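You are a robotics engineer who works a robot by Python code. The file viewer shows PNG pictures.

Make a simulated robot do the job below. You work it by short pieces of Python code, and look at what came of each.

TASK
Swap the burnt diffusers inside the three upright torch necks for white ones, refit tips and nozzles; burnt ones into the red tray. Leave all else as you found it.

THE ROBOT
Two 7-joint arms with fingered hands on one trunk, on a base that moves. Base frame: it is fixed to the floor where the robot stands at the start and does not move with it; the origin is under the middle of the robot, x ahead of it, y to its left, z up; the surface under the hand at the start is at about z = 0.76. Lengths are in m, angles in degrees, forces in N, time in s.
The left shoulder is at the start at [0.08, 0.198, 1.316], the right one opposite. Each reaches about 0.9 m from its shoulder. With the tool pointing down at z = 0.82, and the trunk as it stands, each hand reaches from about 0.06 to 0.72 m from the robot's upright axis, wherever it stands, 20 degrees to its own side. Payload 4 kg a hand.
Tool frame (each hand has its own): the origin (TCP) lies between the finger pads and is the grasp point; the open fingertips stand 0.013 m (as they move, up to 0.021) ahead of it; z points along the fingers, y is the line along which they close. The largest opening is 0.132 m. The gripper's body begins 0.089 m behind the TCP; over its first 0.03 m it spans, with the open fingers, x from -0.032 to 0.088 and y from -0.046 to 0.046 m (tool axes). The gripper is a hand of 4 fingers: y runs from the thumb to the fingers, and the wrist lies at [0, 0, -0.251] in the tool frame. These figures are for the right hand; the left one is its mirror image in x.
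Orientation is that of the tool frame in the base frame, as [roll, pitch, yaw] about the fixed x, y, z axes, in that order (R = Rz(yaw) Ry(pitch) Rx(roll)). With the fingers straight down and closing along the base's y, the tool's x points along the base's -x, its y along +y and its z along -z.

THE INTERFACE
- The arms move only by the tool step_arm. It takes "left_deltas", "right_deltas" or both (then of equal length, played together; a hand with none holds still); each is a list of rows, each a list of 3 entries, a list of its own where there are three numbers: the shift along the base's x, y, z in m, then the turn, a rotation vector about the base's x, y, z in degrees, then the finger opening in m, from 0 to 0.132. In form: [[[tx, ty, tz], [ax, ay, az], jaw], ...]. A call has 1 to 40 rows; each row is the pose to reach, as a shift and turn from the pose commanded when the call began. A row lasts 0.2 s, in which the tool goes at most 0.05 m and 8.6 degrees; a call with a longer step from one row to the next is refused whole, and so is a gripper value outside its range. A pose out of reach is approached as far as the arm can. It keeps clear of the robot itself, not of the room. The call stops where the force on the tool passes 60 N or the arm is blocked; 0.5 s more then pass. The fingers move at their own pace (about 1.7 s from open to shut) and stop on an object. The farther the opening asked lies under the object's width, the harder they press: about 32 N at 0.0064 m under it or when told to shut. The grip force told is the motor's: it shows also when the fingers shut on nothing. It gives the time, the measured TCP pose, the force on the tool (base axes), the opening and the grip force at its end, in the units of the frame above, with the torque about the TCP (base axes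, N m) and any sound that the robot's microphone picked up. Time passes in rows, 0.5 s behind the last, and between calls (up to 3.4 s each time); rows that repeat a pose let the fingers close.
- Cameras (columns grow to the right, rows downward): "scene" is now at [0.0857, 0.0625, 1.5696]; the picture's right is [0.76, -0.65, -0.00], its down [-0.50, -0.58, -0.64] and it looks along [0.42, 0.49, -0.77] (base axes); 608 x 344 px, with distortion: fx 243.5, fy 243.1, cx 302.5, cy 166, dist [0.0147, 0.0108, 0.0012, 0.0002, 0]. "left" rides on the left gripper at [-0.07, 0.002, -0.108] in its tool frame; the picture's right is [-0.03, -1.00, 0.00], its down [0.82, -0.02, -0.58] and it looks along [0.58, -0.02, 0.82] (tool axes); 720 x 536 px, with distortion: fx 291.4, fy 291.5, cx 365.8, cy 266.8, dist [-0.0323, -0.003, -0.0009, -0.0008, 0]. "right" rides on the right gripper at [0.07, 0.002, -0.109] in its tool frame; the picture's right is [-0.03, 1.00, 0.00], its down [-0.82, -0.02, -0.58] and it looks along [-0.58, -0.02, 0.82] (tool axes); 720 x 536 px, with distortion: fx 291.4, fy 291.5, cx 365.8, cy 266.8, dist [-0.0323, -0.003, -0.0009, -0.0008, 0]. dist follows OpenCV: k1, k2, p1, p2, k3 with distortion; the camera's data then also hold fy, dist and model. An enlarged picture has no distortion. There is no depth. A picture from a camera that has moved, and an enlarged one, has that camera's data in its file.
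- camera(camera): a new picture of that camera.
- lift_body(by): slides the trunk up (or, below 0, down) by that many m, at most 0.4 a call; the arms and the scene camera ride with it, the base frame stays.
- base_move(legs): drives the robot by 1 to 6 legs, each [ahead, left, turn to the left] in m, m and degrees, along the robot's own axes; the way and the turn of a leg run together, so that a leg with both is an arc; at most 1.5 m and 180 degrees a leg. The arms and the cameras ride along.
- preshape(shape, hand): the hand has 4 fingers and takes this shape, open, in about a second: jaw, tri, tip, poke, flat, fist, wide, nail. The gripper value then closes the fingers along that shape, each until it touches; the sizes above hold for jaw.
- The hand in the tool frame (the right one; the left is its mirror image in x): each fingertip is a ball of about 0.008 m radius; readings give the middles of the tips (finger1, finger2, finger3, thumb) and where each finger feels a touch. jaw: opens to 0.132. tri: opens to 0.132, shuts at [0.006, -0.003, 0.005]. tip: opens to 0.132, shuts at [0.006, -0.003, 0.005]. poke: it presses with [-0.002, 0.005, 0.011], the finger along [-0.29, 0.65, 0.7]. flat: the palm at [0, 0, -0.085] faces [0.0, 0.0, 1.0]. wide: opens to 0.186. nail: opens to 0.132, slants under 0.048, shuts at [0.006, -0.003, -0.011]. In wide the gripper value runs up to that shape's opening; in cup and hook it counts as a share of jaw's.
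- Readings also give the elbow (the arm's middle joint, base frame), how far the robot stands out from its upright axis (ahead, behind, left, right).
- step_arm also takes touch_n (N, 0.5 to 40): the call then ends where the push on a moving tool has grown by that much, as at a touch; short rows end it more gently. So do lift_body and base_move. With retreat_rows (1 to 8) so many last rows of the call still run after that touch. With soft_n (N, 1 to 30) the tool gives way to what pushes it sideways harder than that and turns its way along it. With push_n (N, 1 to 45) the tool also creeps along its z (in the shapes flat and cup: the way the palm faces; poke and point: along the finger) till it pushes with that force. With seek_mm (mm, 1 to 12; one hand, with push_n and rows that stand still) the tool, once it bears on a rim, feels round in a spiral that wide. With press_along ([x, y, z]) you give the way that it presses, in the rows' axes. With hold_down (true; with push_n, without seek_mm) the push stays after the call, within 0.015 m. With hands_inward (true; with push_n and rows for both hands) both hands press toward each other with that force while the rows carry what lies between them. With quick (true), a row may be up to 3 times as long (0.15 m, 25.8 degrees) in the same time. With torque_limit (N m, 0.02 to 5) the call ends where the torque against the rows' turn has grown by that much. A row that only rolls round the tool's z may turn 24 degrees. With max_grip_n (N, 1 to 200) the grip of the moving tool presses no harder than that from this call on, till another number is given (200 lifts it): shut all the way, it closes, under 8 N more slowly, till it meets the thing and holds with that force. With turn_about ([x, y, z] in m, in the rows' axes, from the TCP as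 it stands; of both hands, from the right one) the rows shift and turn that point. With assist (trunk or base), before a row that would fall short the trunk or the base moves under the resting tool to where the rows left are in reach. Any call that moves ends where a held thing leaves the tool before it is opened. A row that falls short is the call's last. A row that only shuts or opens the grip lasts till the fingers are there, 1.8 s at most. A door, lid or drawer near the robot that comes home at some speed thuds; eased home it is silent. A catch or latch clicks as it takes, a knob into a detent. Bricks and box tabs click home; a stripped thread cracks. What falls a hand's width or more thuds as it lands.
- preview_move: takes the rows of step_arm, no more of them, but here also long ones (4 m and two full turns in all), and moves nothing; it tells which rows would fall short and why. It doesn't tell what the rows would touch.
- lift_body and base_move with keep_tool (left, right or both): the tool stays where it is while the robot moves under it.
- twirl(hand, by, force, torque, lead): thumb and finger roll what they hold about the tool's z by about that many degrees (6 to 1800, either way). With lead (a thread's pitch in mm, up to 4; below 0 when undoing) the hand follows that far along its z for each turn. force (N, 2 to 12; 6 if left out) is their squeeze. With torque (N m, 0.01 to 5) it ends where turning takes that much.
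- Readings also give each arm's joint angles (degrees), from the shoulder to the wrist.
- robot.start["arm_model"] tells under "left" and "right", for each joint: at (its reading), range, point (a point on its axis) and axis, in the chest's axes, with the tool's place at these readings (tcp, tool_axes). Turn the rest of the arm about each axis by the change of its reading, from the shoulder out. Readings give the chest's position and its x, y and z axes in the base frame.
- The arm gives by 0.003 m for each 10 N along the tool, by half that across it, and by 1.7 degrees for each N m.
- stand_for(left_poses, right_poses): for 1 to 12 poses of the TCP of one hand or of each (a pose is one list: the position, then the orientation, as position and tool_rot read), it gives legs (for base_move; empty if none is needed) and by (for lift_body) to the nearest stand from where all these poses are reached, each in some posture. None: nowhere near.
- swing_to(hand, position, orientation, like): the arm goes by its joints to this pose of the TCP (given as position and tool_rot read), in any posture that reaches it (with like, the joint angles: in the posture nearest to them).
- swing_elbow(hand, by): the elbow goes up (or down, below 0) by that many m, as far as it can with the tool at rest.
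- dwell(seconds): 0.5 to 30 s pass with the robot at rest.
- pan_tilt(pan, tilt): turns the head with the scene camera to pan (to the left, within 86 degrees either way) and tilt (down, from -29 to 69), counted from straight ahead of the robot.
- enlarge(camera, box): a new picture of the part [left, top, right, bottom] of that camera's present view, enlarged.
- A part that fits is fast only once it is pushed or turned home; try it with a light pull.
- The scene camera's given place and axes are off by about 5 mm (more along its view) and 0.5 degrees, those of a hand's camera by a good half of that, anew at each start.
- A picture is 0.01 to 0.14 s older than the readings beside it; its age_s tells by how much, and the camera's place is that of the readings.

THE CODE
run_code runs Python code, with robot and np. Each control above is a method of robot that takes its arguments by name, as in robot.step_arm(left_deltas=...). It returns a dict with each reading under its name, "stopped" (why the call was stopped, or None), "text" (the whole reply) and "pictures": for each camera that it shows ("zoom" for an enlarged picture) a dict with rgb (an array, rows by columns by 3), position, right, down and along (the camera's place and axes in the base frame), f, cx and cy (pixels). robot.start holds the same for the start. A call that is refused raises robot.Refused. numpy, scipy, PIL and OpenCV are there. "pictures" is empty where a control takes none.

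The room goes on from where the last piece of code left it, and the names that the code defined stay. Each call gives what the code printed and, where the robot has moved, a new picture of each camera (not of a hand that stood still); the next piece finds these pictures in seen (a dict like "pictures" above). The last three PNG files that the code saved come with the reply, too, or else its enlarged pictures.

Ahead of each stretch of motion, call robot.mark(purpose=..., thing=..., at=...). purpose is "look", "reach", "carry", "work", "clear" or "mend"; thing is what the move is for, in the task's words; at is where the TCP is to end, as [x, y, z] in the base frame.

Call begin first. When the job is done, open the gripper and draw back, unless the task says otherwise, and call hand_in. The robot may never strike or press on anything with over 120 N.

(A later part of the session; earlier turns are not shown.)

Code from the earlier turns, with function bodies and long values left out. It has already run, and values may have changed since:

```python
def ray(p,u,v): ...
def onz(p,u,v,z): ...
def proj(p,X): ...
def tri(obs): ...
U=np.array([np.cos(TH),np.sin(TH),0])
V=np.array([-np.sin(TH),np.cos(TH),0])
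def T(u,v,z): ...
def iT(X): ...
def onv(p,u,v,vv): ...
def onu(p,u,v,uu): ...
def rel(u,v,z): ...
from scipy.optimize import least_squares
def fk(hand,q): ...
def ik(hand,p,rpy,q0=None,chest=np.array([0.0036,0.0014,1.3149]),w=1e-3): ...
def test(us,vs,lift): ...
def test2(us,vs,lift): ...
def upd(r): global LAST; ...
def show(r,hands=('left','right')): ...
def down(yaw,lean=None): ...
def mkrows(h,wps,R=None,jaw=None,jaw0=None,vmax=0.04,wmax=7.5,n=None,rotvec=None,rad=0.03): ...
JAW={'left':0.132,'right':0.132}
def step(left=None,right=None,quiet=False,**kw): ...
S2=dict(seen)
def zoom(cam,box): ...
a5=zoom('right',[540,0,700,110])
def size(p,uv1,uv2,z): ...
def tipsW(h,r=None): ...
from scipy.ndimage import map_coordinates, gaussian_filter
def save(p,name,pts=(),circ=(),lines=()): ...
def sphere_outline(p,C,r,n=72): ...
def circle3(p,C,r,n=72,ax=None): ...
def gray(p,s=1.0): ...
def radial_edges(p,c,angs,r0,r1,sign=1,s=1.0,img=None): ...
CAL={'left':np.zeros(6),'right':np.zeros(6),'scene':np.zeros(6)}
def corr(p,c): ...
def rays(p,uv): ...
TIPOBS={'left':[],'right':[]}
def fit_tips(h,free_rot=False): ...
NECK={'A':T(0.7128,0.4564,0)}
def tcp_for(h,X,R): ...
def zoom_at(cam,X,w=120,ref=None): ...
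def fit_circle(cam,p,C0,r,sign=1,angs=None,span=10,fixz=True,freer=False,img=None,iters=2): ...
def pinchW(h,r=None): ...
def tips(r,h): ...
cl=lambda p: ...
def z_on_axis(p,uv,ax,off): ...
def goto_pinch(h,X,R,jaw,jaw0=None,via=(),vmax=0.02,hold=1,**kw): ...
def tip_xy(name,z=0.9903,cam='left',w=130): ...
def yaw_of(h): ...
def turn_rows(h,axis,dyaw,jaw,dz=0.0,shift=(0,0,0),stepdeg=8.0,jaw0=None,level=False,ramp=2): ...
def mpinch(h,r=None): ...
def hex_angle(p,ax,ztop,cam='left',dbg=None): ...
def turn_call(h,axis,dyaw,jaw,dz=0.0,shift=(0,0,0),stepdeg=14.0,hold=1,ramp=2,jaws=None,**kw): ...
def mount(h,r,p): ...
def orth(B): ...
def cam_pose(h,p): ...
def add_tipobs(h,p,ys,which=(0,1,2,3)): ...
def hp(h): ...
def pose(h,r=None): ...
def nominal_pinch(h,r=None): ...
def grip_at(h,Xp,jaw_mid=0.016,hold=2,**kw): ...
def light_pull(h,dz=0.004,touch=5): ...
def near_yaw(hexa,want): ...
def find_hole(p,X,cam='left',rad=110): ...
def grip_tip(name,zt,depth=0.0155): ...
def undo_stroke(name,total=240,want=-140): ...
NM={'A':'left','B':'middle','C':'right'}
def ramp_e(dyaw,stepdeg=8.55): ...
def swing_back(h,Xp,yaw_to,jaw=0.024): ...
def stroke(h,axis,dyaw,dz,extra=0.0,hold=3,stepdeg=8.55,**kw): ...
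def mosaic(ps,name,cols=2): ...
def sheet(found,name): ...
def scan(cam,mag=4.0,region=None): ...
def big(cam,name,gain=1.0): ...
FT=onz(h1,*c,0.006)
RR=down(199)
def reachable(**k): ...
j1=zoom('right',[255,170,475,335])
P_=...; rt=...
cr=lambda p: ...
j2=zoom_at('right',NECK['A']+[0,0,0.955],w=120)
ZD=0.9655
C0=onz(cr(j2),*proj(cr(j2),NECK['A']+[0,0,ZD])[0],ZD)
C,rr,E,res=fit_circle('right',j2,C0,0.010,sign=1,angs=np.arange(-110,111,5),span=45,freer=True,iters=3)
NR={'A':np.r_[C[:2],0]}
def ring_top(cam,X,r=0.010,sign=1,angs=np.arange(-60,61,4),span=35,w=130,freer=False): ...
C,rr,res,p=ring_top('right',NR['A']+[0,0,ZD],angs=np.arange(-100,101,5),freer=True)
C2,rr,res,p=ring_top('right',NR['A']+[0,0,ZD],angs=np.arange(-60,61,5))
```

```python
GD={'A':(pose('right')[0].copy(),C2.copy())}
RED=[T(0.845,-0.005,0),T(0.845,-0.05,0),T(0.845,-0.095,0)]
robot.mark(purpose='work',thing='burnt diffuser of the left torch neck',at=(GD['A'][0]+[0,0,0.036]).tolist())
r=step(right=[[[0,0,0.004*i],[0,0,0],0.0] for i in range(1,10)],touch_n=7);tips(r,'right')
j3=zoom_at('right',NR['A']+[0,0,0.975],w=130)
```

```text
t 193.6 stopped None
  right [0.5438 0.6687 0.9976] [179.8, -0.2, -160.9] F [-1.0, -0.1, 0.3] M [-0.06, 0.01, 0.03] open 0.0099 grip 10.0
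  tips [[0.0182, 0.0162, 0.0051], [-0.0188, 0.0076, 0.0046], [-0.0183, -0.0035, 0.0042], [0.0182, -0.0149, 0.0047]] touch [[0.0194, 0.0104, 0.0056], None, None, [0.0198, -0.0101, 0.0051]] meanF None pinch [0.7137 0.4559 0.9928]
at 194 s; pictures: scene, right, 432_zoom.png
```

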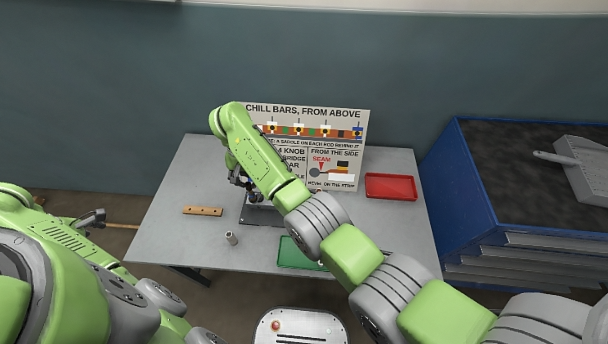

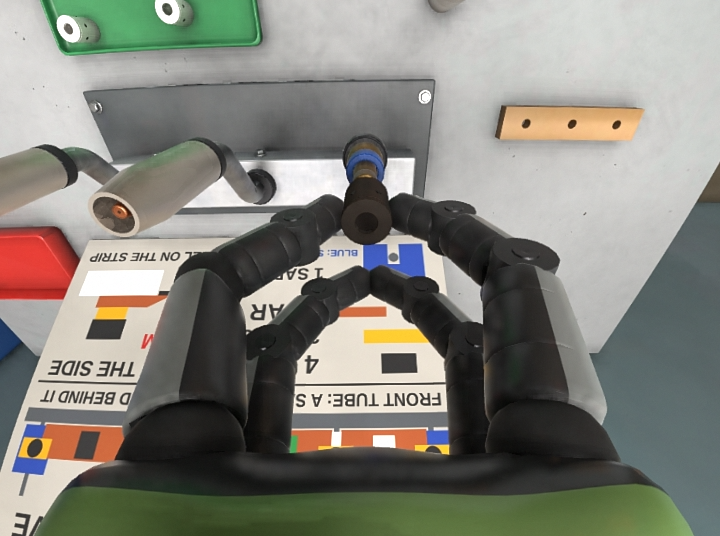

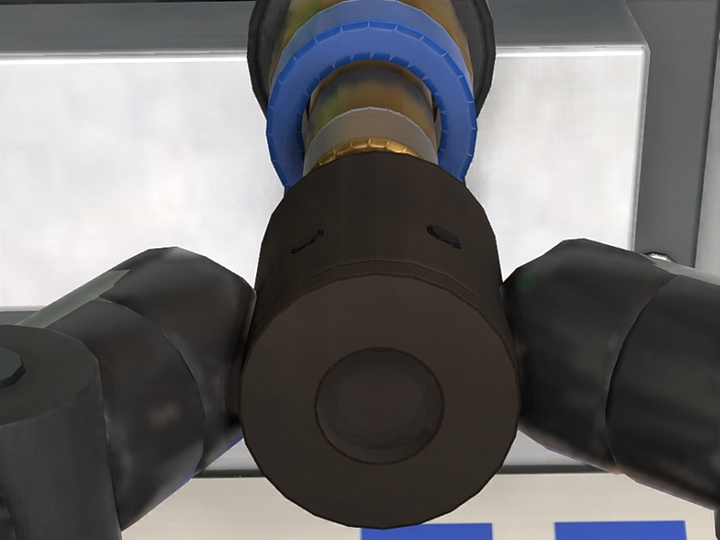

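```python
RED=[T(0.842,-0.125,0),T(0.842,-0.07,0),T(0.842,-0.015,0)]
def red_rows(k,R=RR,zh=0.792):
    p0=pose('right')[0];hv=tcp_for('right',RED[k]+[0,0,zh],R);u0,v0,_=iT(p0)
    wp=[np.r_[p0[:2],1.04]]
    if v0>0.2: wp.append(T(0.73,0.14,1.04))
    wp+=[T(0.80,iT(RED[k])[1]*0.7-0.01,0.93),hv+[0,0,0.04],hv]
    return mkrows('right',wp,R=R,jaw=0.0,vmax=0.04,rad=0.04)
for k in range(3):
    rows=red_rows(k,zh=0.777);print(k,len(rows),reachable(right_deltas=rows))
```

```text
right hand would fall short: row 22, 23, 24, 25, 26 (row 22: the arm is stretched; short by 0.003 m and 0.0 degrees; the last pose is in reach with the trunk moved by -0.2 m; with assist the robot looks for a place from which the rows are in reach)
right fingertips at the last pose, as now bent (base frame): [[0.83, 0.171, 0.777], [0.867, 0.175, 0.777], [0.87, 0.164, 0.778], [0.84, 0.142, 0.777]]
0 26 False
right hand would fall short: row 22, 23, 24, 25 (row 22: the arm is stretched; short by 0.006 m and 0.0 degrees; the last pose is in reach with the trunk moved by -0.15 m; with assist the robot looks for a place from which the rows are in reach)
right fingertips at the last pose, as now bent (base frame): [[0.812, 0.223, 0.777], [0.849, 0.227, 0.777], [0.853, 0.216, 0.778], [0.822, 0.194, 0.777]]
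1 25 False
right hand would fall short: row 22, 23, 24 (row 22: the arm is stretched; short by 0.007 m and 0.0 degrees; the last pose is in reach with the trunk moved by -0.15 m; with assist the robot looks for a place from which the rows are in reach)
right fingertips at the last pose, as now bent (base frame): [[0.794, 0.275, 0.777], [0.831, 0.279, 0.777], [0.835, 0.268, 0.778], [0.804, 0.246, 0.777]]
2 24 False
at 194 s; pictures: scene
```

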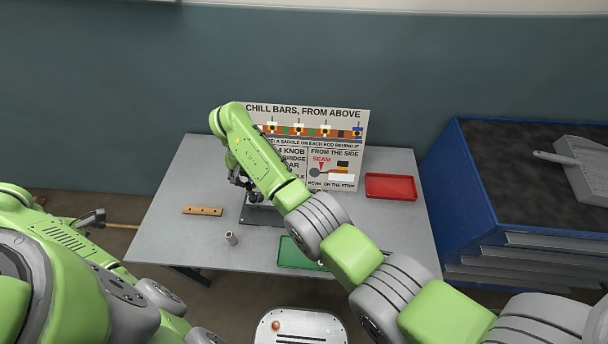

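```python
for lean in (10,14,18):
    RRl=down(199,-lean*V)
    ok=[('every row is in reach' in robot.preview_move(right_deltas=red_rows(k,RRl,0.772))['text']) for k in range(3)];print(lean,ok)
```

```text
10 [False, True, True]
14 [False, True, True]
18 [False, False, True]
at 194 s; pictures: scene
```

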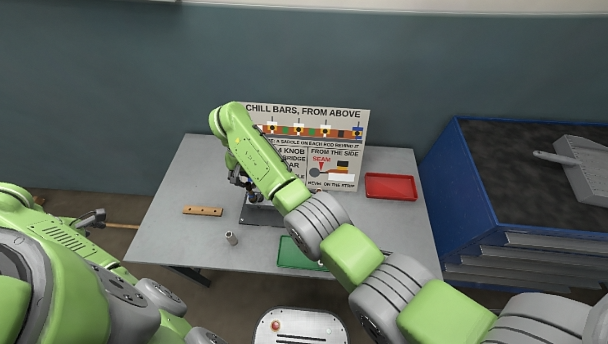

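```python
RRl=down(199,-12*V)
print(robot.preview_move(right_deltas=red_rows(0,RRl,0.772))['text'][:400])
RRl2=down(199,-11*V-5*U)
print(robot.preview_move(right_deltas=red_rows(0,RRl2,0.772))['text'][:400])
RRl3=down(180,-12*V)
print(robot.preview_move(right_deltas=red_rows(0,RRl3,0.772))['text'][:400])
p_=robot.camera(camera='scene')['pictures']['scene']
for uv in [(366,174),(414,178),(417,200),(366,196)]: print(iT(onz(p_,*uv,0.785)))
```

```text
right hand would fall short: row 25, 26 (row 25: joint 5 at its end (1 is at the shoulder); short by 0.01 m and 0.0 degrees; another posture of the arm reaches the last pose; with assist the robot looks for a place from which the rows are in reach)
right fingertips at the last pose, as now bent (base frame): [[0.83, 0.171, 0.772], [0.866, 0.174, 0.78], [0.869, 0.164, 0.781], [0.84, 0.142, 0.772]]
every row is in reach
right fingertips at the last pose, as now bent (base frame): [[0.83, 0.171, 0.771], [0.866, 0.175, 0.779], [0.869, 0.164, 0.781], [0.84, 0.142, 0.774]]
right hand would fall short: row 24, 25, 26 (row 24: joint 5 at its end (1 is at the shoulder); short by 0.004 m and 0.0 degrees; another posture of the arm reaches the last pose; with assist the robot looks for a place from which the rows are in reach)
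right fingertips at the last pose, as now bent (base frame): [[0.835, 0.172, 0.773], [0.87, 0.163, 0.78], [0.87, 0.152, 0.78], [0.835, 0.141, 0.77
[0.9265 0.0445 0.785 ]
[ 0.923  -0.1536  0.785 ]
[ 0.8198 -0.1466  0.785 ]
[0.8207 0.0517 0.785 ]
at 194 s; pictures: scene
```

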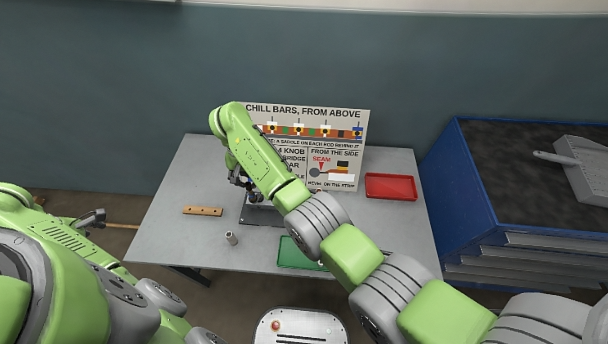

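```python
p_=robot.camera(camera='right')['pictures']['right'];t,R=cam_pose('right',p_)
def tool_pt(h,p_,uv,x):
    t,R=cam_pose(h,p_);o,d=ray(corr(p_,CAL[h]),*uv);o=R.inv().apply(o-t);d=R.inv().apply(d);return o+d*(x-o[0])/d[0]
for uv in [(453,207),(526,249),(290,214),(200,260)]: print(tool_pt('right',p_,uv,0.029))
for uv in [(410,194),(440,199),(470,205),(500,228),(560,250)]: print('outer',tool_pt('right',p_,uv,0.024))
```

```text
[ 0.029   0.03   -0.0155]
[ 0.029   0.0425 -0.0427]
[ 0.029  -0.0246 -0.0182]
[ 0.029  -0.0424 -0.0449]
outer [0.024  0.0189 0.0097]
outer [0.024  0.0302 0.0038]
outer [ 0.024   0.0404 -0.0027]
outer [ 0.024   0.0448 -0.0216]
outer [ 0.024   0.0572 -0.0358]
at 194 s; pictures: none, as the robot has not moved
```

```python
RED=[T(0.898,-0.03,0),T(0.838,-0.03,0),T(0.838,-0.10,0)]
for lean in (12,16,20,24):
    for side in (0,5):
        Rl=down(199,-lean*V-side*U)
        print(lean,side,[('every row is in reach' in robot.preview_move(right_deltas=red_rows(k,Rl,0.772))['text']) for k in range(3)])
```

```text
12 0 [False, True, True]
12 5 [False, True, True]
16 0 [False, True, False]
16 5 [False, True, True]
20 0 [False, True, False]
20 5 [True, True, True]
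24 0 [False, False, False]
24 5 [True, True, False]
at 194 s; pictures: scene
```

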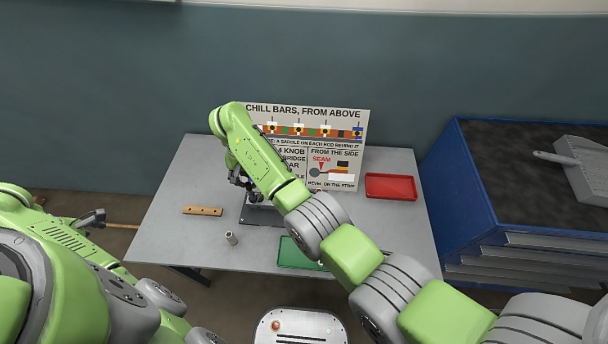

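```python
RLEAN=[down(199,-20*V-5*U),down(199,-11*V-3*U),down(199,-11*V-4*U)]
def to_red(k,name):
    R=RLEAN[k]
    robot.mark(purpose='carry',thing='burnt diffuser of the '+NM[name]+' torch neck',at=tcp_for('right',RED[k]+[0,0,0.779],R).tolist())
    rows=red_rows(k,R,0.792)
    assert reachable(right_deltas=rows)
    r=step(right=rows);tips(r,'right')
    if r['stopped']: return r
    r=step(right=[[[0,0,-0.002*i],[0,0,0],0.0] for i in range(1,11)],touch_n=2.5);tips(r,'right');return r
r=to_red(0,'A')
```

```text
t 199.1 stopped None
  right [0.8721 0.2688 0.8049] [-175.0, 19.8, -160.0] F [-0.4, -0.1, -0.4] M [-0.02, 0.0, -0.01] open 0.0099 grip 10.0
  tips [[0.0182, 0.0162, 0.0051], [-0.0188, 0.0076, 0.0046], [-0.0183, -0.0035, 0.0042], [0.0182, -0.0149, 0.0047]] touch [[0.0196, 0.0098, 0.0049], None, None, [0.0179, -0.0104, 0.0049]] meanF None pinch [ 0.8966 -0.0298  0.7941]
t 200.6 stopped stopped in row 5 (right hand): the force on the tool changed by as much as was asked; the commanded pose now lies on the row's line, as far along as the tool got
  right [0.8711 0.2698 0.7976] [-175.0, 19.8, -160.0] F [-0.4, -0.2, 0.8] M [0.05, 0.02, 0.02] open 0.0099 grip 10.3
  tips [[0.0182, 0.0162, 0.0051], [-0.0184, 0.0073, 0.0042], [-0.0183, -0.0035, 0.0042], [0.0182, -0.0149, 0.0047]] touch [[0.0201, 0.0099, 0.005], None, None, [0.0173, -0.0096, 0.0052]] meanF None pinch [ 0.896  -0.0286  0.7868]
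at 201 s; pictures: scene, right
```

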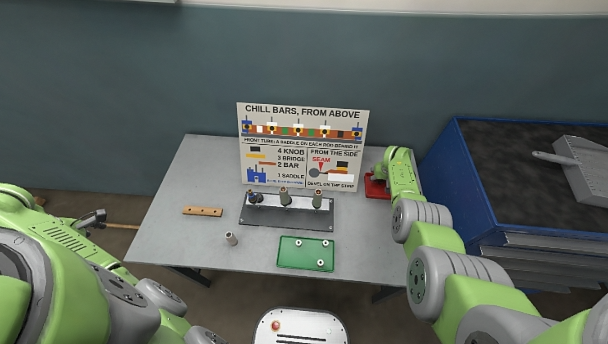

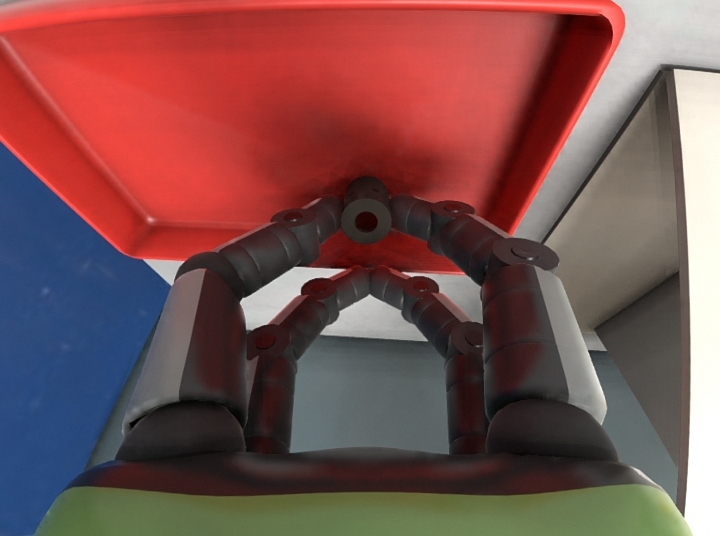

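```python
WH=[T(0.6185,0.2925,0),T(0.5565,0.212,0),T(0.625,0.196,0)];ZW=0.7865
def red_to_white(k,name):
    p0,R0=pose('right')
    robot.mark(purpose='clear',thing='burnt diffuser of the '+NM[name]+' torch neck',at=(p0+[0,0,0.05]).tolist())
    r=step(right=[[[0,0,0],[0,0,0],0.032]]*2);tips(r,'right')
    hv=tcp_for('right',WH[k]+[0,0,0.812],RR)
    robot.mark(purpose='reach',thing='white diffuser',at=tcp_for('right',WH[k]+[0,0,0.778],RR).tolist())
    vv=iT(hv)[1]
    rows=mkrows('right',[p0+R0.apply([0,0,-0.06]),T(0.66,0.04,0.88),T(min(0.605,iT(hv)[0]),min(0.18,vv-0.03),0.865),T(iT(hv)[0]-0.008,vv,0.85),hv],R=RR,jaw=0.036,jaw0=0.032,vmax=0.04,rad=0.05)
    assert reachable(right_deltas=rows)
    r=step(right=rows+rows[-1:]);tips(r,'right');return r
r=red_to_white(0,'A')
C,rr,res,p=ring_top('right',WH[0]+[0,0,ZW],sign=-1,angs=np.arange(-120,121,5),span=50,freer=True);print(iT(C),rr,res,iT(nominal_pinch('right')))
pw1=p
```

```text
t 202.3 stopped None
  right [0.8718 0.2685 0.7994] [-175.1, 20.0, -160.1] F [-1.2, 0.1, 3.3] M [0.14, -0.01, 0.05] open 0.0334 grip 0.0
  tips [[0.0189, 0.0248, 0.0052], [-0.0191, 0.0289, 0.0053], [-0.0178, -0.0235, 0.0066], [0.0183, -0.0242, 0.0044]] touch [None, [-0.0172, 0.0272, 0.0142], None, None] meanF [-0.59, -0.8, 1.76] pinch [ 0.8959 -0.0303  0.7885]
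t 206.7 stopped None
  right [0.5044 0.4842 0.8171] [-179.4, 0.0, -160.9] F [0.3, 0.9, 0.2] M [0.01, -0.04, -0.01] open 0.0343 grip 0.0
  tips [[0.0177, 0.0259, 0.0054], [-0.0184, 0.0257, 0.0053], [-0.017, -0.026, 0.0061], [0.0176, -0.0247, 0.0055]] touch None meanF None pinch [0.6169 0.2941 0.8116]
[0.6167 0.2893 0.7865] 0.010186759725742223 0.03018463636285211 [0.6176 0.2919 0.8092]
at 207 s; pictures: scene, right, ring.png
```

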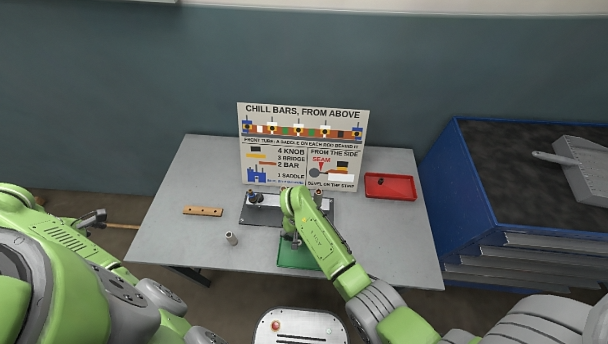

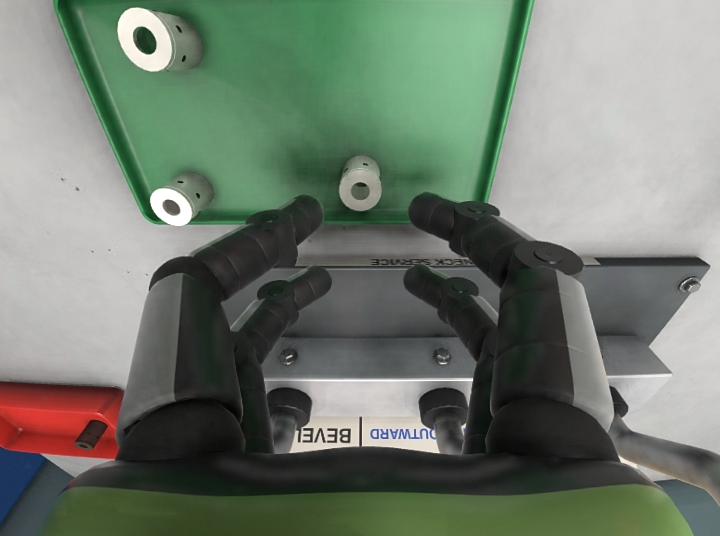

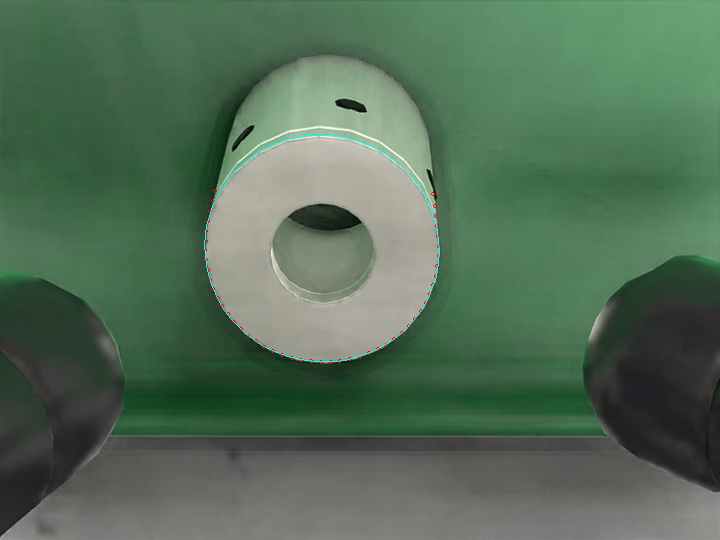

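```python
uv=proj(cr(pw1),C)[0]
X,e=tri([(cr(pw1),*uv),(cr(a5),503,372)]);print(iT(X),e)
pr=robot.camera(camera='right')['pictures']['right']
for uv2,uv5 in [((171,206),(148,412)),((145,39),(324,83))]:
    X_,e=tri([(cr(pr),*uv2),(cr(a5),*uv5)]);print(iT(X_),e)
print('rim',iT(onz(cr(pr),360,224,0.772)),iT(onz(cr(pr),140,210,0.772)))
X_,e=tri([(cr(pr),147,221),(cr(S2['right']),535,99)]);print('rim corner',iT(X_),e)
print('bottom z',z_on_axis(cr(pw1),(329,54),X,-0.01*U))
```

```text
[0.6173 0.2894 0.7863] [0.0005629393338511961, 0.0005629393338513375]
[0.6233 0.1937 0.7864] [0.0010464246925844312, 0.0010464246925844523]
[0.5554 0.2101 0.7865] [0.000822785793370672, 0.0008227857933707048]
rim [0.6415 0.2879 0.772 ] [0.6301 0.1636 0.772 ]
rim corner [0.6405 0.1609 0.7677] [0.0013801008960643451, 0.0013801008960643959]
bottom z 0.7576563507862882
at 207 s; pictures: none, as the robot has not moved
```

```python
ZW=0.7863;WH=[np.r_[C[:2],0],T(0.5554,0.2101,0),T(0.6233,0.1937,0)]
def pick_white(k,zp=0.7778,R=RR):
    C,rr,res,p=ring_top('right',WH[k]+[0,0,ZW],sign=-1,angs=np.arange(-100,101,5),span=45,freer=True);print(iT(C),rr,res)
    WH[k]=np.r_[C[:2],0]
    r=step(right=goto_pinch('right',WH[k]+[0,0,zp],R,0.033,JAW['right'],vmax=0.012),touch_n=4)
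    C,rr,res,p=ring_top('right',WH[k]+[0,0,ZW],sign=-1,angs=np.arange(-100,101,5),span=35,freer=True);print(iT(C),rr,res,iT(nominal_pinch('right')))
    WH[k]=np.r_[C[:2],0];return r
r=pick_white(0)
```

```text
[0.6168 0.2892 0.7863] 0.01015570683762966 0.022163631466941627
t 208.5 stopped None
  right [0.5042 0.4805 0.7839] [-179.9, -0.1, -160.8] F [0.7, 0.9, -0.1] M [0.01, 0.03, 0.02] open 0.0329 grip 0.1
[0.6181 0.2897 0.7863] 0.010344052848925962 0.014972624222245323 [0.6165 0.2893 0.7797]
at 208 s; pictures: scene, right, ring.png
```

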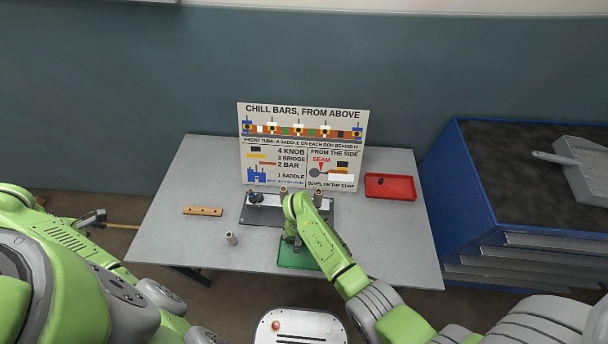

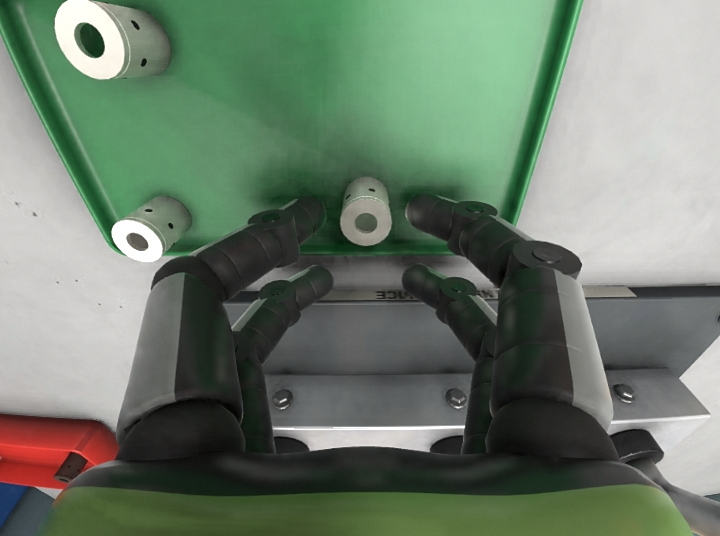

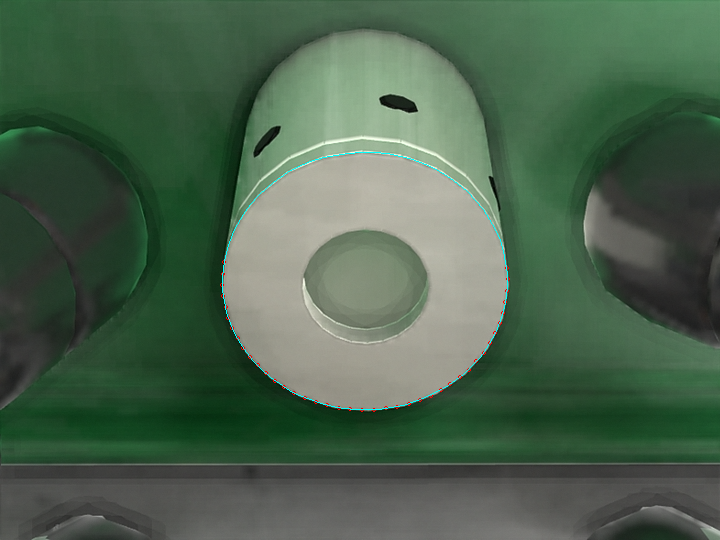

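```python
def ring3(cam,X,r=0.00997,**kw):
    """centre of a level ring of known radius, depth from its size"""
    C,rr,res,p=ring_top(cam,X,r=r,freer=True,**kw);o=corr(p,CAL[cam])['position']
    return o+(C-o)*r/rr,res,p
C,res,p=ring3('right',WH[0]+[0,0,ZW],sign=-1,angs=np.arange(-100,101,5));print(iT(C),res,iT(nominal_pinch('right')))
ZW=0.7893
r=grip_at('right',C-[0,0,0.0098],jaw_mid=0.026,hold=4,max_grip_n=10)
C,res,p=ring3('right',C,sign=0,angs=np.r_[np.arange(-60,61,5),np.arange(135,226,5)],span=14);print(iT(C),res,iT(nominal_pinch('right')))
```

```text
[0.6161 0.2897 0.7901] 0.01751647594507369 [0.6165 0.2893 0.7797]
  shift [-0.3942  0.396   0.5869]
t 210.9 stopped None
  right [0.5035 0.4805 0.7841] [-179.9, -0.1, -160.8] F [0.5, 0.0, -0.6] M [0.02, -0.02, 0.02] open 0.0092 grip 10.2
  tips [[0.0181, 0.016, 0.0048], [-0.0181, 0.0068, 0.0038], [-0.0182, -0.0047, 0.0043], [0.0178, -0.014, 0.005]] touch [[0.0189, 0.0105, 0.0052], None, None, [0.0187, -0.009, 0.0052]] meanF [0.24, -0.01, 0.23] pinch [0.6145 0.2913 0.7792]
[0.6137 0.2905 0.7928] 0.10337797797564055 [0.6158 0.2902 0.7792]
at 211 s; pictures: scene, right, ring.png
```

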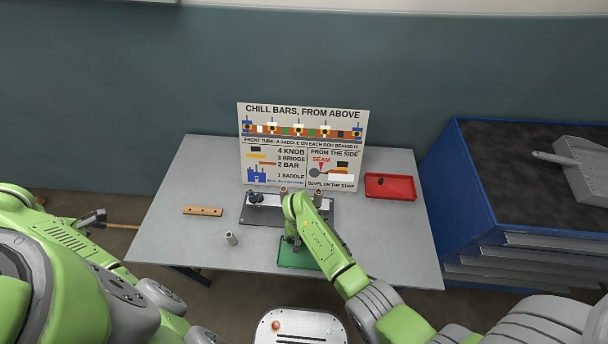

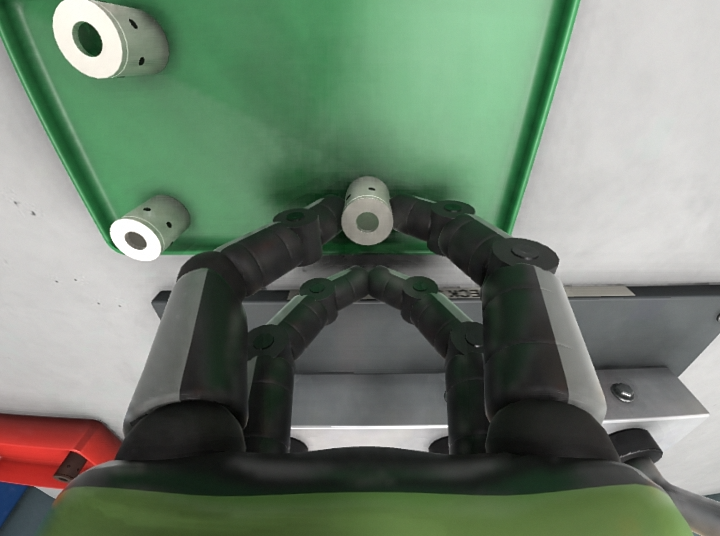

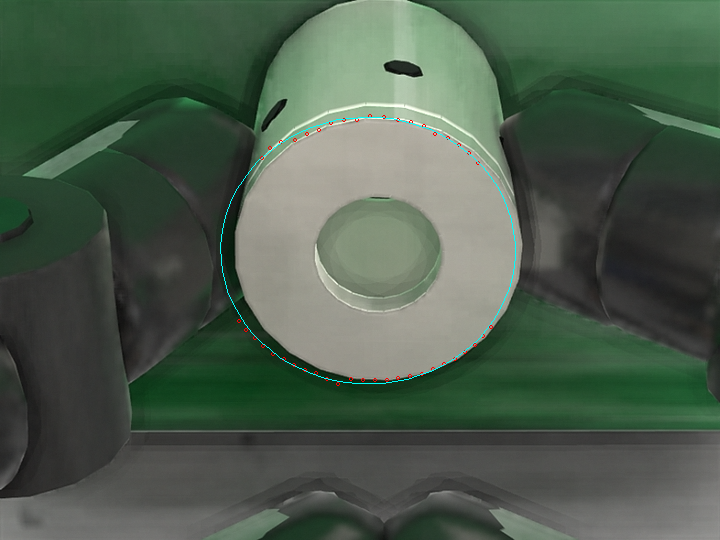

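```python
def white_to_neck(name,zp=0.9905):
    p0=pose('right')[0];hv=tcp_for('right',NR[name]+[0,0,zp],RR);u0,v0,_=iT(p0);u1,v1,_=iT(hv)
    robot.mark(purpose='carry',thing='white diffuser',at=tcp_for('right',NR[name]+[0,0,0.956],RR).tolist())
    uu=min(u0,0.635)
    rows=mkrows('right',[p0+[0,0,0.05],T(max(uu,0.62),v0*0.4+v1*0.6,0.93),T(0.67,v1,1.005),hv+[0,0,0.012],hv],R=RR,jaw=0.0,vmax=0.035,rad=0.04)
    assert reachable(right_deltas=rows)
    r=step(right=rows+rows[-1:]);tips(r,'right');return r
NR['A']=T(0.7155,0.4545,0)
r=white_to_neck('A')
j4=zoom_at('right',NR['A']+[0,0,0.975],w=130)
def blue(cam,p,X):
    im=np.asarray(p['rgb']).astype(float);g=gaussian_filter(im[...,2]-im[...,0],1.0)
    yaw=np.degrees(np.arctan2((X-p['position'])@V,(X-p['position'])@U))
    return g,yaw
def draw_model(cam,p,ax,items,name):
    save(p,name,lines=[circle3(corr(p,CAL[cam]),np.r_[ax[:2],z],r) for z,r in items])
it=[(0.9415,0.0111),(0.9315,0.0111),(0.9415,0.0065),(0.958,0.0065),(0.9635,0.005)]
draw_model('right',j3,NR['A'],it,'cal.png');draw_model('right',j4,NR['A'],it,'cal2.png')
```

```text
t 214.0 stopped None
  right [0.5451 0.6705 0.9966] [179.9, -0.2, -161.3] F [0.2, -1.0, 0.1] M [-0.01, -0.03, 0.02] open 0.0089 grip 10.3
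  tips [[0.0177, 0.0148, 0.0053], [-0.0181, 0.0068, 0.0038], [-0.0182, -0.0047, 0.0043], [0.0178, -0.014, 0.005]] touch [[0.0189, 0.0102, 0.0056], None, None, [0.0183, -0.009, 0.0048]] meanF None pinch [0.7159 0.457  0.9915]
at 214 s; pictures: scene, right, cal.png, cal2.png
```

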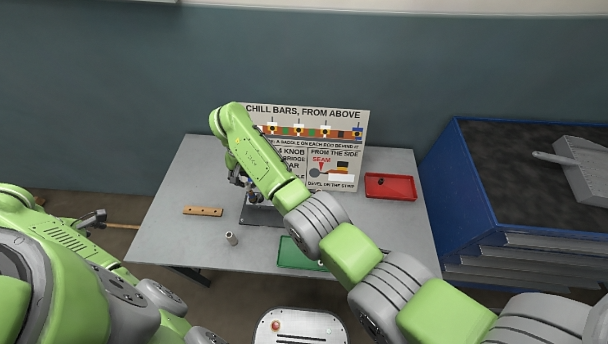

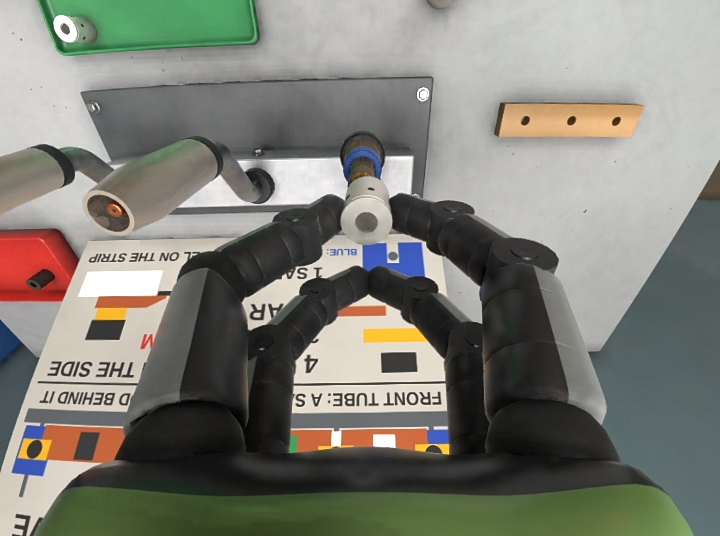

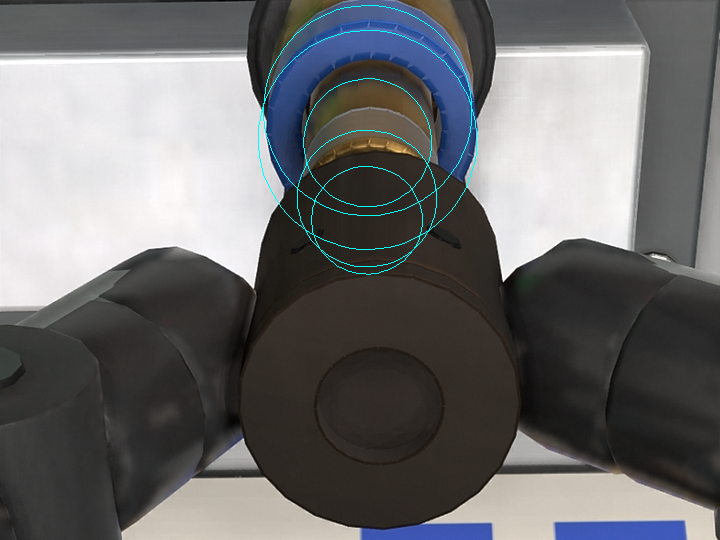

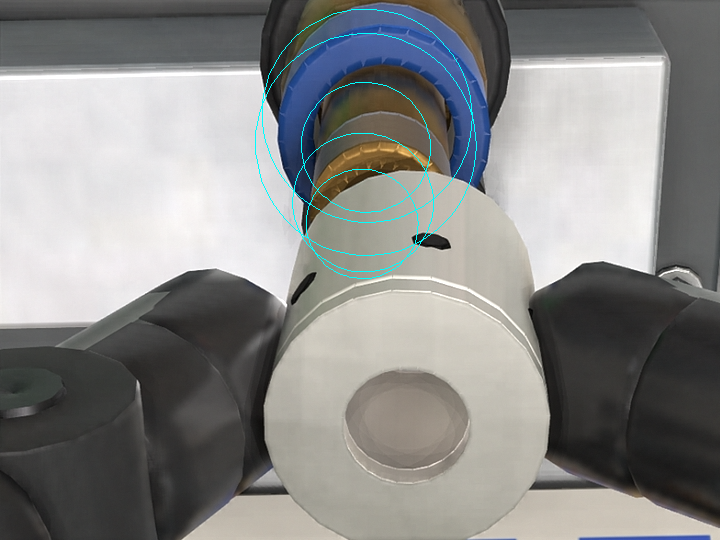

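```python
def blue_axis(cam,p,X):
    im=np.asarray(p['rgb']).astype(float);g=gaussian_filter(np.clip(im[...,2]-im[...,0],0,70),1.0)
    X=np.r_[X[:2],0.9415];yaw=np.degrees(np.arctan2((X-p['position'])@V,(X-p['position'])@U))
    q=corr(p,CAL[cam])
    for span in (30,10,5):
        Co,ro,Eo,_=fit_circle(cam,p,X,0.0109,sign=-1,angs=yaw+np.r_[np.arange(65,101,4),np.arange(-100,-64,4)],span=span,img=g,iters=1)
        Ci,ri,Ei,_=fit_circle(cam,p,X,0.0075,sign=1,angs=yaw+np.arange(110,251,5),span=span,img=g,iters=1)
        def f(x):
            res=[]
            for E,rr in ((Eo,x[2]),(Ei,x[3])):
                o,d=rays(q,E);H=o+d*((0.9415-o[2])/d[:,2])[:,None];res+=list((np.linalg.norm(H[:,:2]-x[:2],axis=1)-rr)*1e3)
            return np.r_[res,(x[2]-0.0109)*1e3,(x[3]-0.0075)*1e3]
        s=least_squares(f,np.r_[X[:2],0.0109,0.0075],loss='cauchy',f_scale=0.15,x_scale=1e-3);X=np.r_[s.x[:2],0.9415]
    save(p,'blue.png',pts=np.r_[Eo,Ei],lines=[circle3(q,X,s.x[2]),circle3(q,X,s.x[3])])
    return X,s.x[2:]
def held_top(cam,p,dark=False):
    t,R=cam_pose(cam,p);X=t+R.apply([0.018,0,-0.005]);yaw=np.degrees(np.arctan2((X-p['position'])@V,(X-p['position'])@U))
    C,rr,E,res=fit_circle(cam,p,X,0.00997,sign=1 if dark else -1,angs=yaw+(np.arange(-60,61,4) if dark else np.r_[np.arange(60,116,4),np.arange(-115,-59,4)]),span=28,freer=False,iters=3)
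    C,rr,E,res=fit_circle(cam,p,C,0.0045,sign=0,angs=yaw+np.arange(0,360,6),span=7,freer=True,iters=2)
    return C,rr,res
for p_,dk in ((j3,True),(j4,False)):
    B,rs=blue_axis('right',p_,NR['A']);H,rr,res=held_top('right',p_,dk);print(iT(B),rs,iT(H),rr,res,'offset',iT(H-B)[:2]*1000)
```

```text
[0.7142 0.4549 0.9415] [0.0106 0.0071] [0.7148 0.4555 1.0021] 0.004543897196563847 0.049972899746102833 offset [0.6422 0.6324]
[0.7144 0.4563 0.9415] [0.0107 0.0071] [0.7165 0.4582 1.0017] 0.004400116646241039 0.04548876580520245 offset [2.135  1.8435]
at 214 s; pictures: blue.png
```

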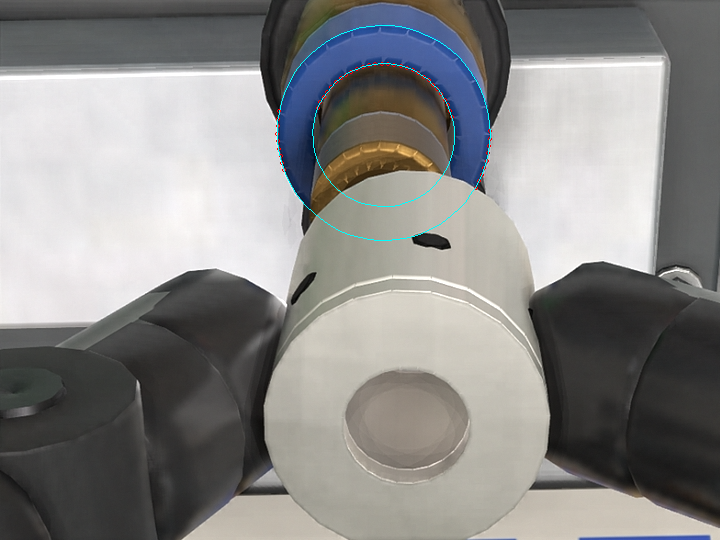

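```python
def lower_white(name):
    p_=zoom_at('right',NR[name]+[0,0,0.975],w=130)
    B,rs=blue_axis('right',p_,NR[name]);H,rr,res=held_top('right',p_)
    d=B-H+T(0.0003,0.0003,0);d[2]=0;print('offset',iT(d)*1000,'top z',H[2],rs,res)
    assert np.linalg.norm(d)<0.006
    z0=pose('right')[0][2];drop=H[2]-ZD
    robot.mark(purpose='carry',thing='white diffuser',at=(pose('right')[0]+d-[0,0,drop]).tolist())
    zs=np.r_[0.002,0.005,0.008,np.arange(0.0105,drop+0.006,0.0025)]
    rows=[[(d*min(1,(i+1)/2)-[0,0,z]).tolist(),[0,0,0],0.0] for i,z in enumerate(zs)]
    r=step(right=rows,touch_n=3.5);tips(r,'right');print('went down',z0-pose('right')[0][2],'of',drop);return r
r=lower_white('A')
j5=zoom_at('right',NR['A']+[0,0,0.955],w=130)
```

```text
offset [-1.852  -1.5329  0.    ] top z 1.0016521832984846 [0.0107 0.0071] 0.04663221785101198
t 217.9 stopped stopped in row 16 (right hand): the force on the tool changed by as much as was asked; the commanded pose now lies on the row's line, as far along as the tool got
  right [0.544  0.6691 0.9596] [179.8, -0.1, -161.3] F [0.0, 0.5, 1.7] M [-0.01, 0.01, -0.04] open 0.0089 grip 9.9
  tips [[0.0177, 0.0148, 0.0053], [-0.0181, 0.0068, 0.0038], [-0.0182, -0.0047, 0.0043], [0.0178, -0.014, 0.005]] touch [[0.0195, 0.0105, 0.005], None, None, [0.0179, -0.0093, 0.005]] meanF None pinch [0.7144 0.456  0.9545]
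went down 0.036338861396925104 of 0.036152183298484575
at 218 s; pictures: scene, right, blue.png
```

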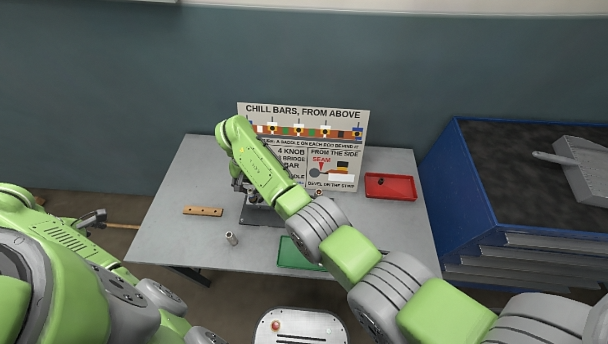

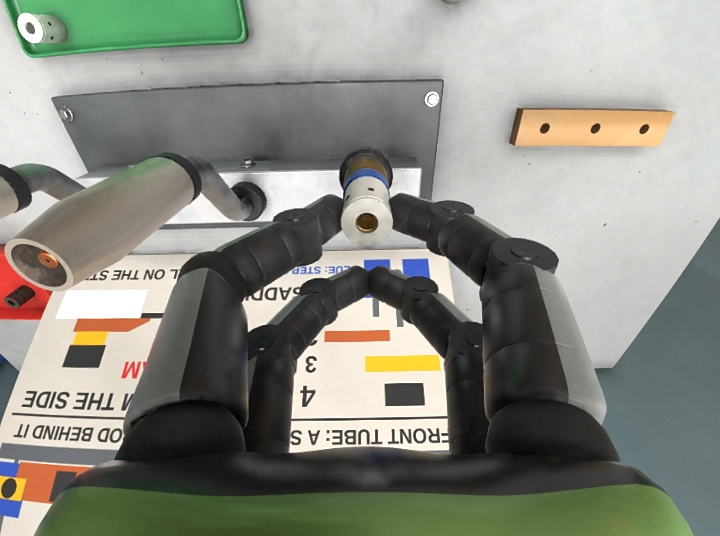

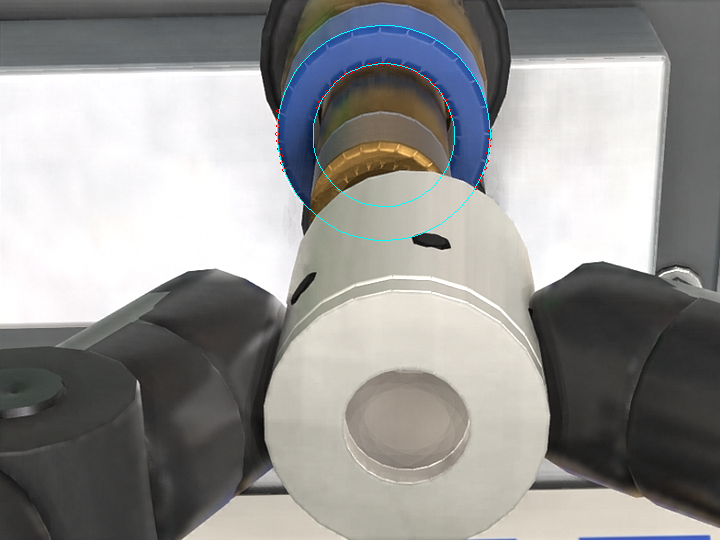

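```python
REST_R=T(0.70,-0.03,1.04)
def release_white(name,left_rows=None):
    p0=pose('right')[0]
    robot.mark(purpose='clear',thing='white diffuser',at=REST_R.tolist())
    r=step(right=[[[0,0,0],[0,0,0],0.034]]*2)
    pp=zoom_at('right',NR[name]+[0,0,0.955],w=130)
    C,res,p=ring3('right',NR[name]+[0,0,ZD],sign=0,angs=np.r_[np.arange(-110,111,5)],span=20);print('white top',iT(C),res)
    return pp
j5=release_white('A');save(j5,'cal.png')
p0=pose('right')[0]
Rr=mkrows('right',[np.r_[p0[:2],1.045],T(0.725,0.15,1.045),REST_R],R=RR,jaw=0.04,vmax=0.035,rad=0.04)
Lr=mkrows('left',[T(0.63,0.62,0.98)],rotvec=[0,0,-103+19-yaw_of('left')],jaw=0.04,jaw0=0.132,wmax=8.5)
print(len(Rr),len(Lr),reachable(left_deltas=Lr,right_deltas=Rr+Rr[-1:]*(len(Lr)-len(Rr))))
```

```text
t 219.4 stopped None
  right [0.5427 0.6678 0.9594] [179.7, 0.0, -161.2] F [0.1, -0.2, 0.1] M [0.01, 0.01, -0.01] open 0.0345 grip 0.0
white top [0.7149 0.4535 0.9666] 0.2112924849592933
22 37 True
at 219 s; pictures: scene, right, ring.png, cal.png
```

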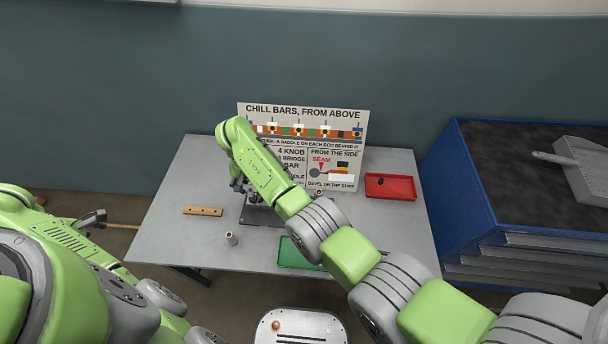

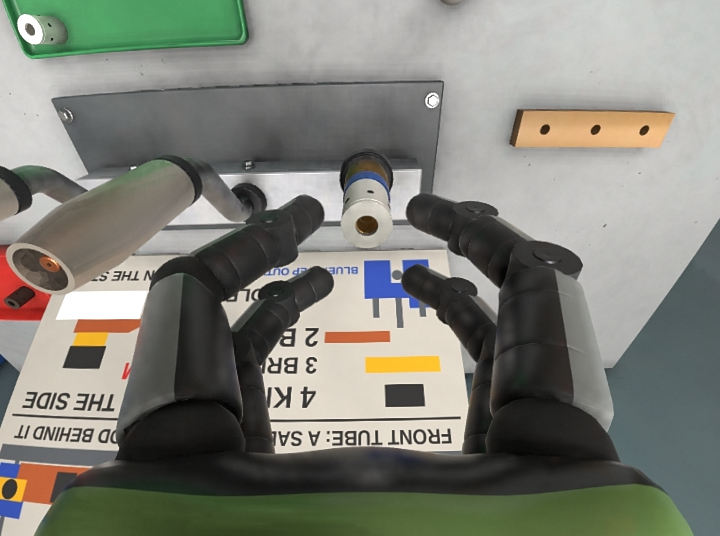

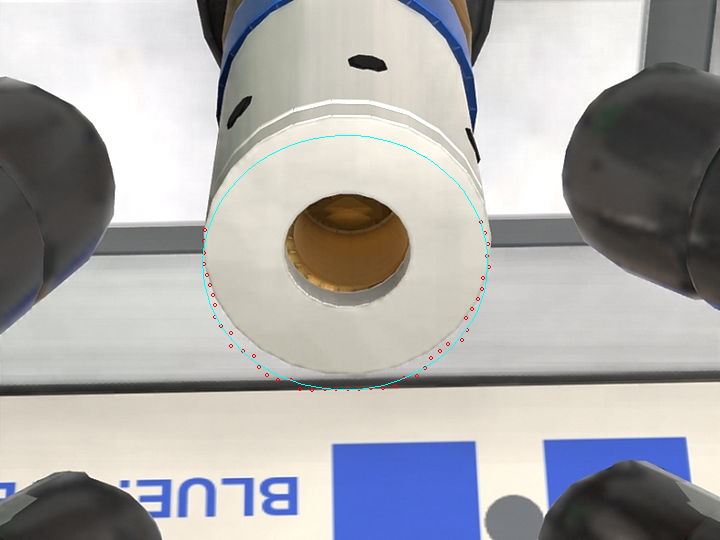

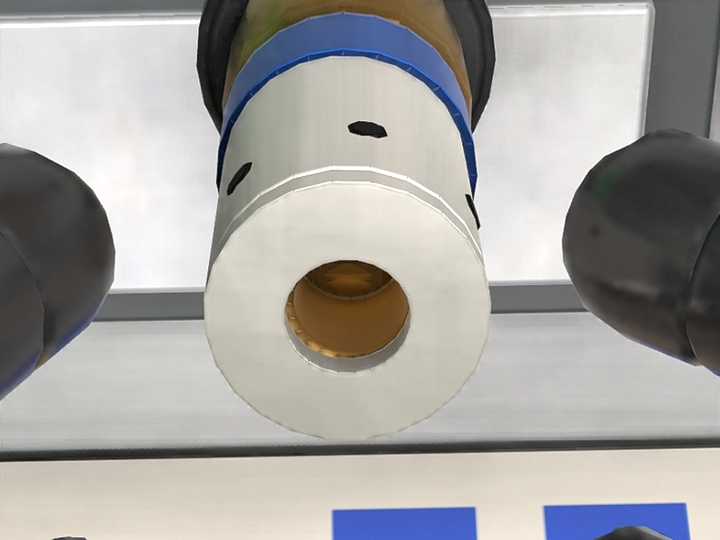

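```python
r=step(Lr,Rr)
robot.mark(purpose='mend',thing='fallen tip',at=[float(FT[0]),float(FT[1]),0.012])
HOME=list(r['robot x, y, heading']);print(HOME)
r=upd(robot.base_move(legs=[[-0.22,0.14,0],[0,0,-110]]));show(r);print(r['robot x, y, heading'],r['trunk travel left (down, up)'])
r=upd(robot.pan_tilt(pan=8,tilt=52))
```

```text
t 227.7 stopped None
  left [0.395  0.7911 0.9803] [179.8, 0.1, -83.9] F [0.1, 0.8, -0.3] M [0.0, -0.05, 0.06] open 0.0408 grip 0.0
  right [0.6709 0.2012 1.0382] [-180.0, 0.2, -160.8] F [-0.4, -0.4, 0.6] M [-0.02, 0.0, -0.01] open 0.0402 grip 0.0
[0.1403, 0.3218, 18.8]
t 234.0 stopped None
  left [ 0.2323 -0.0223  0.9806] [179.9, 0.2, 165.2] F [0.5, 0.6, 0.2] M [0.01, 0.02, -0.01] open 0.0408 grip 0.0
  right [-0.4178 -0.0705  1.039 ] [180.0, 0.2, 88.5] F [-0.4, -0.1, -0.7] M [0.0, 0.01, 0.0] open 0.0402 grip 0.1
[-0.1138, 0.3825, -91.9] [-0.813, 0.027]
at 235 s; pictures: scene, right, left
```

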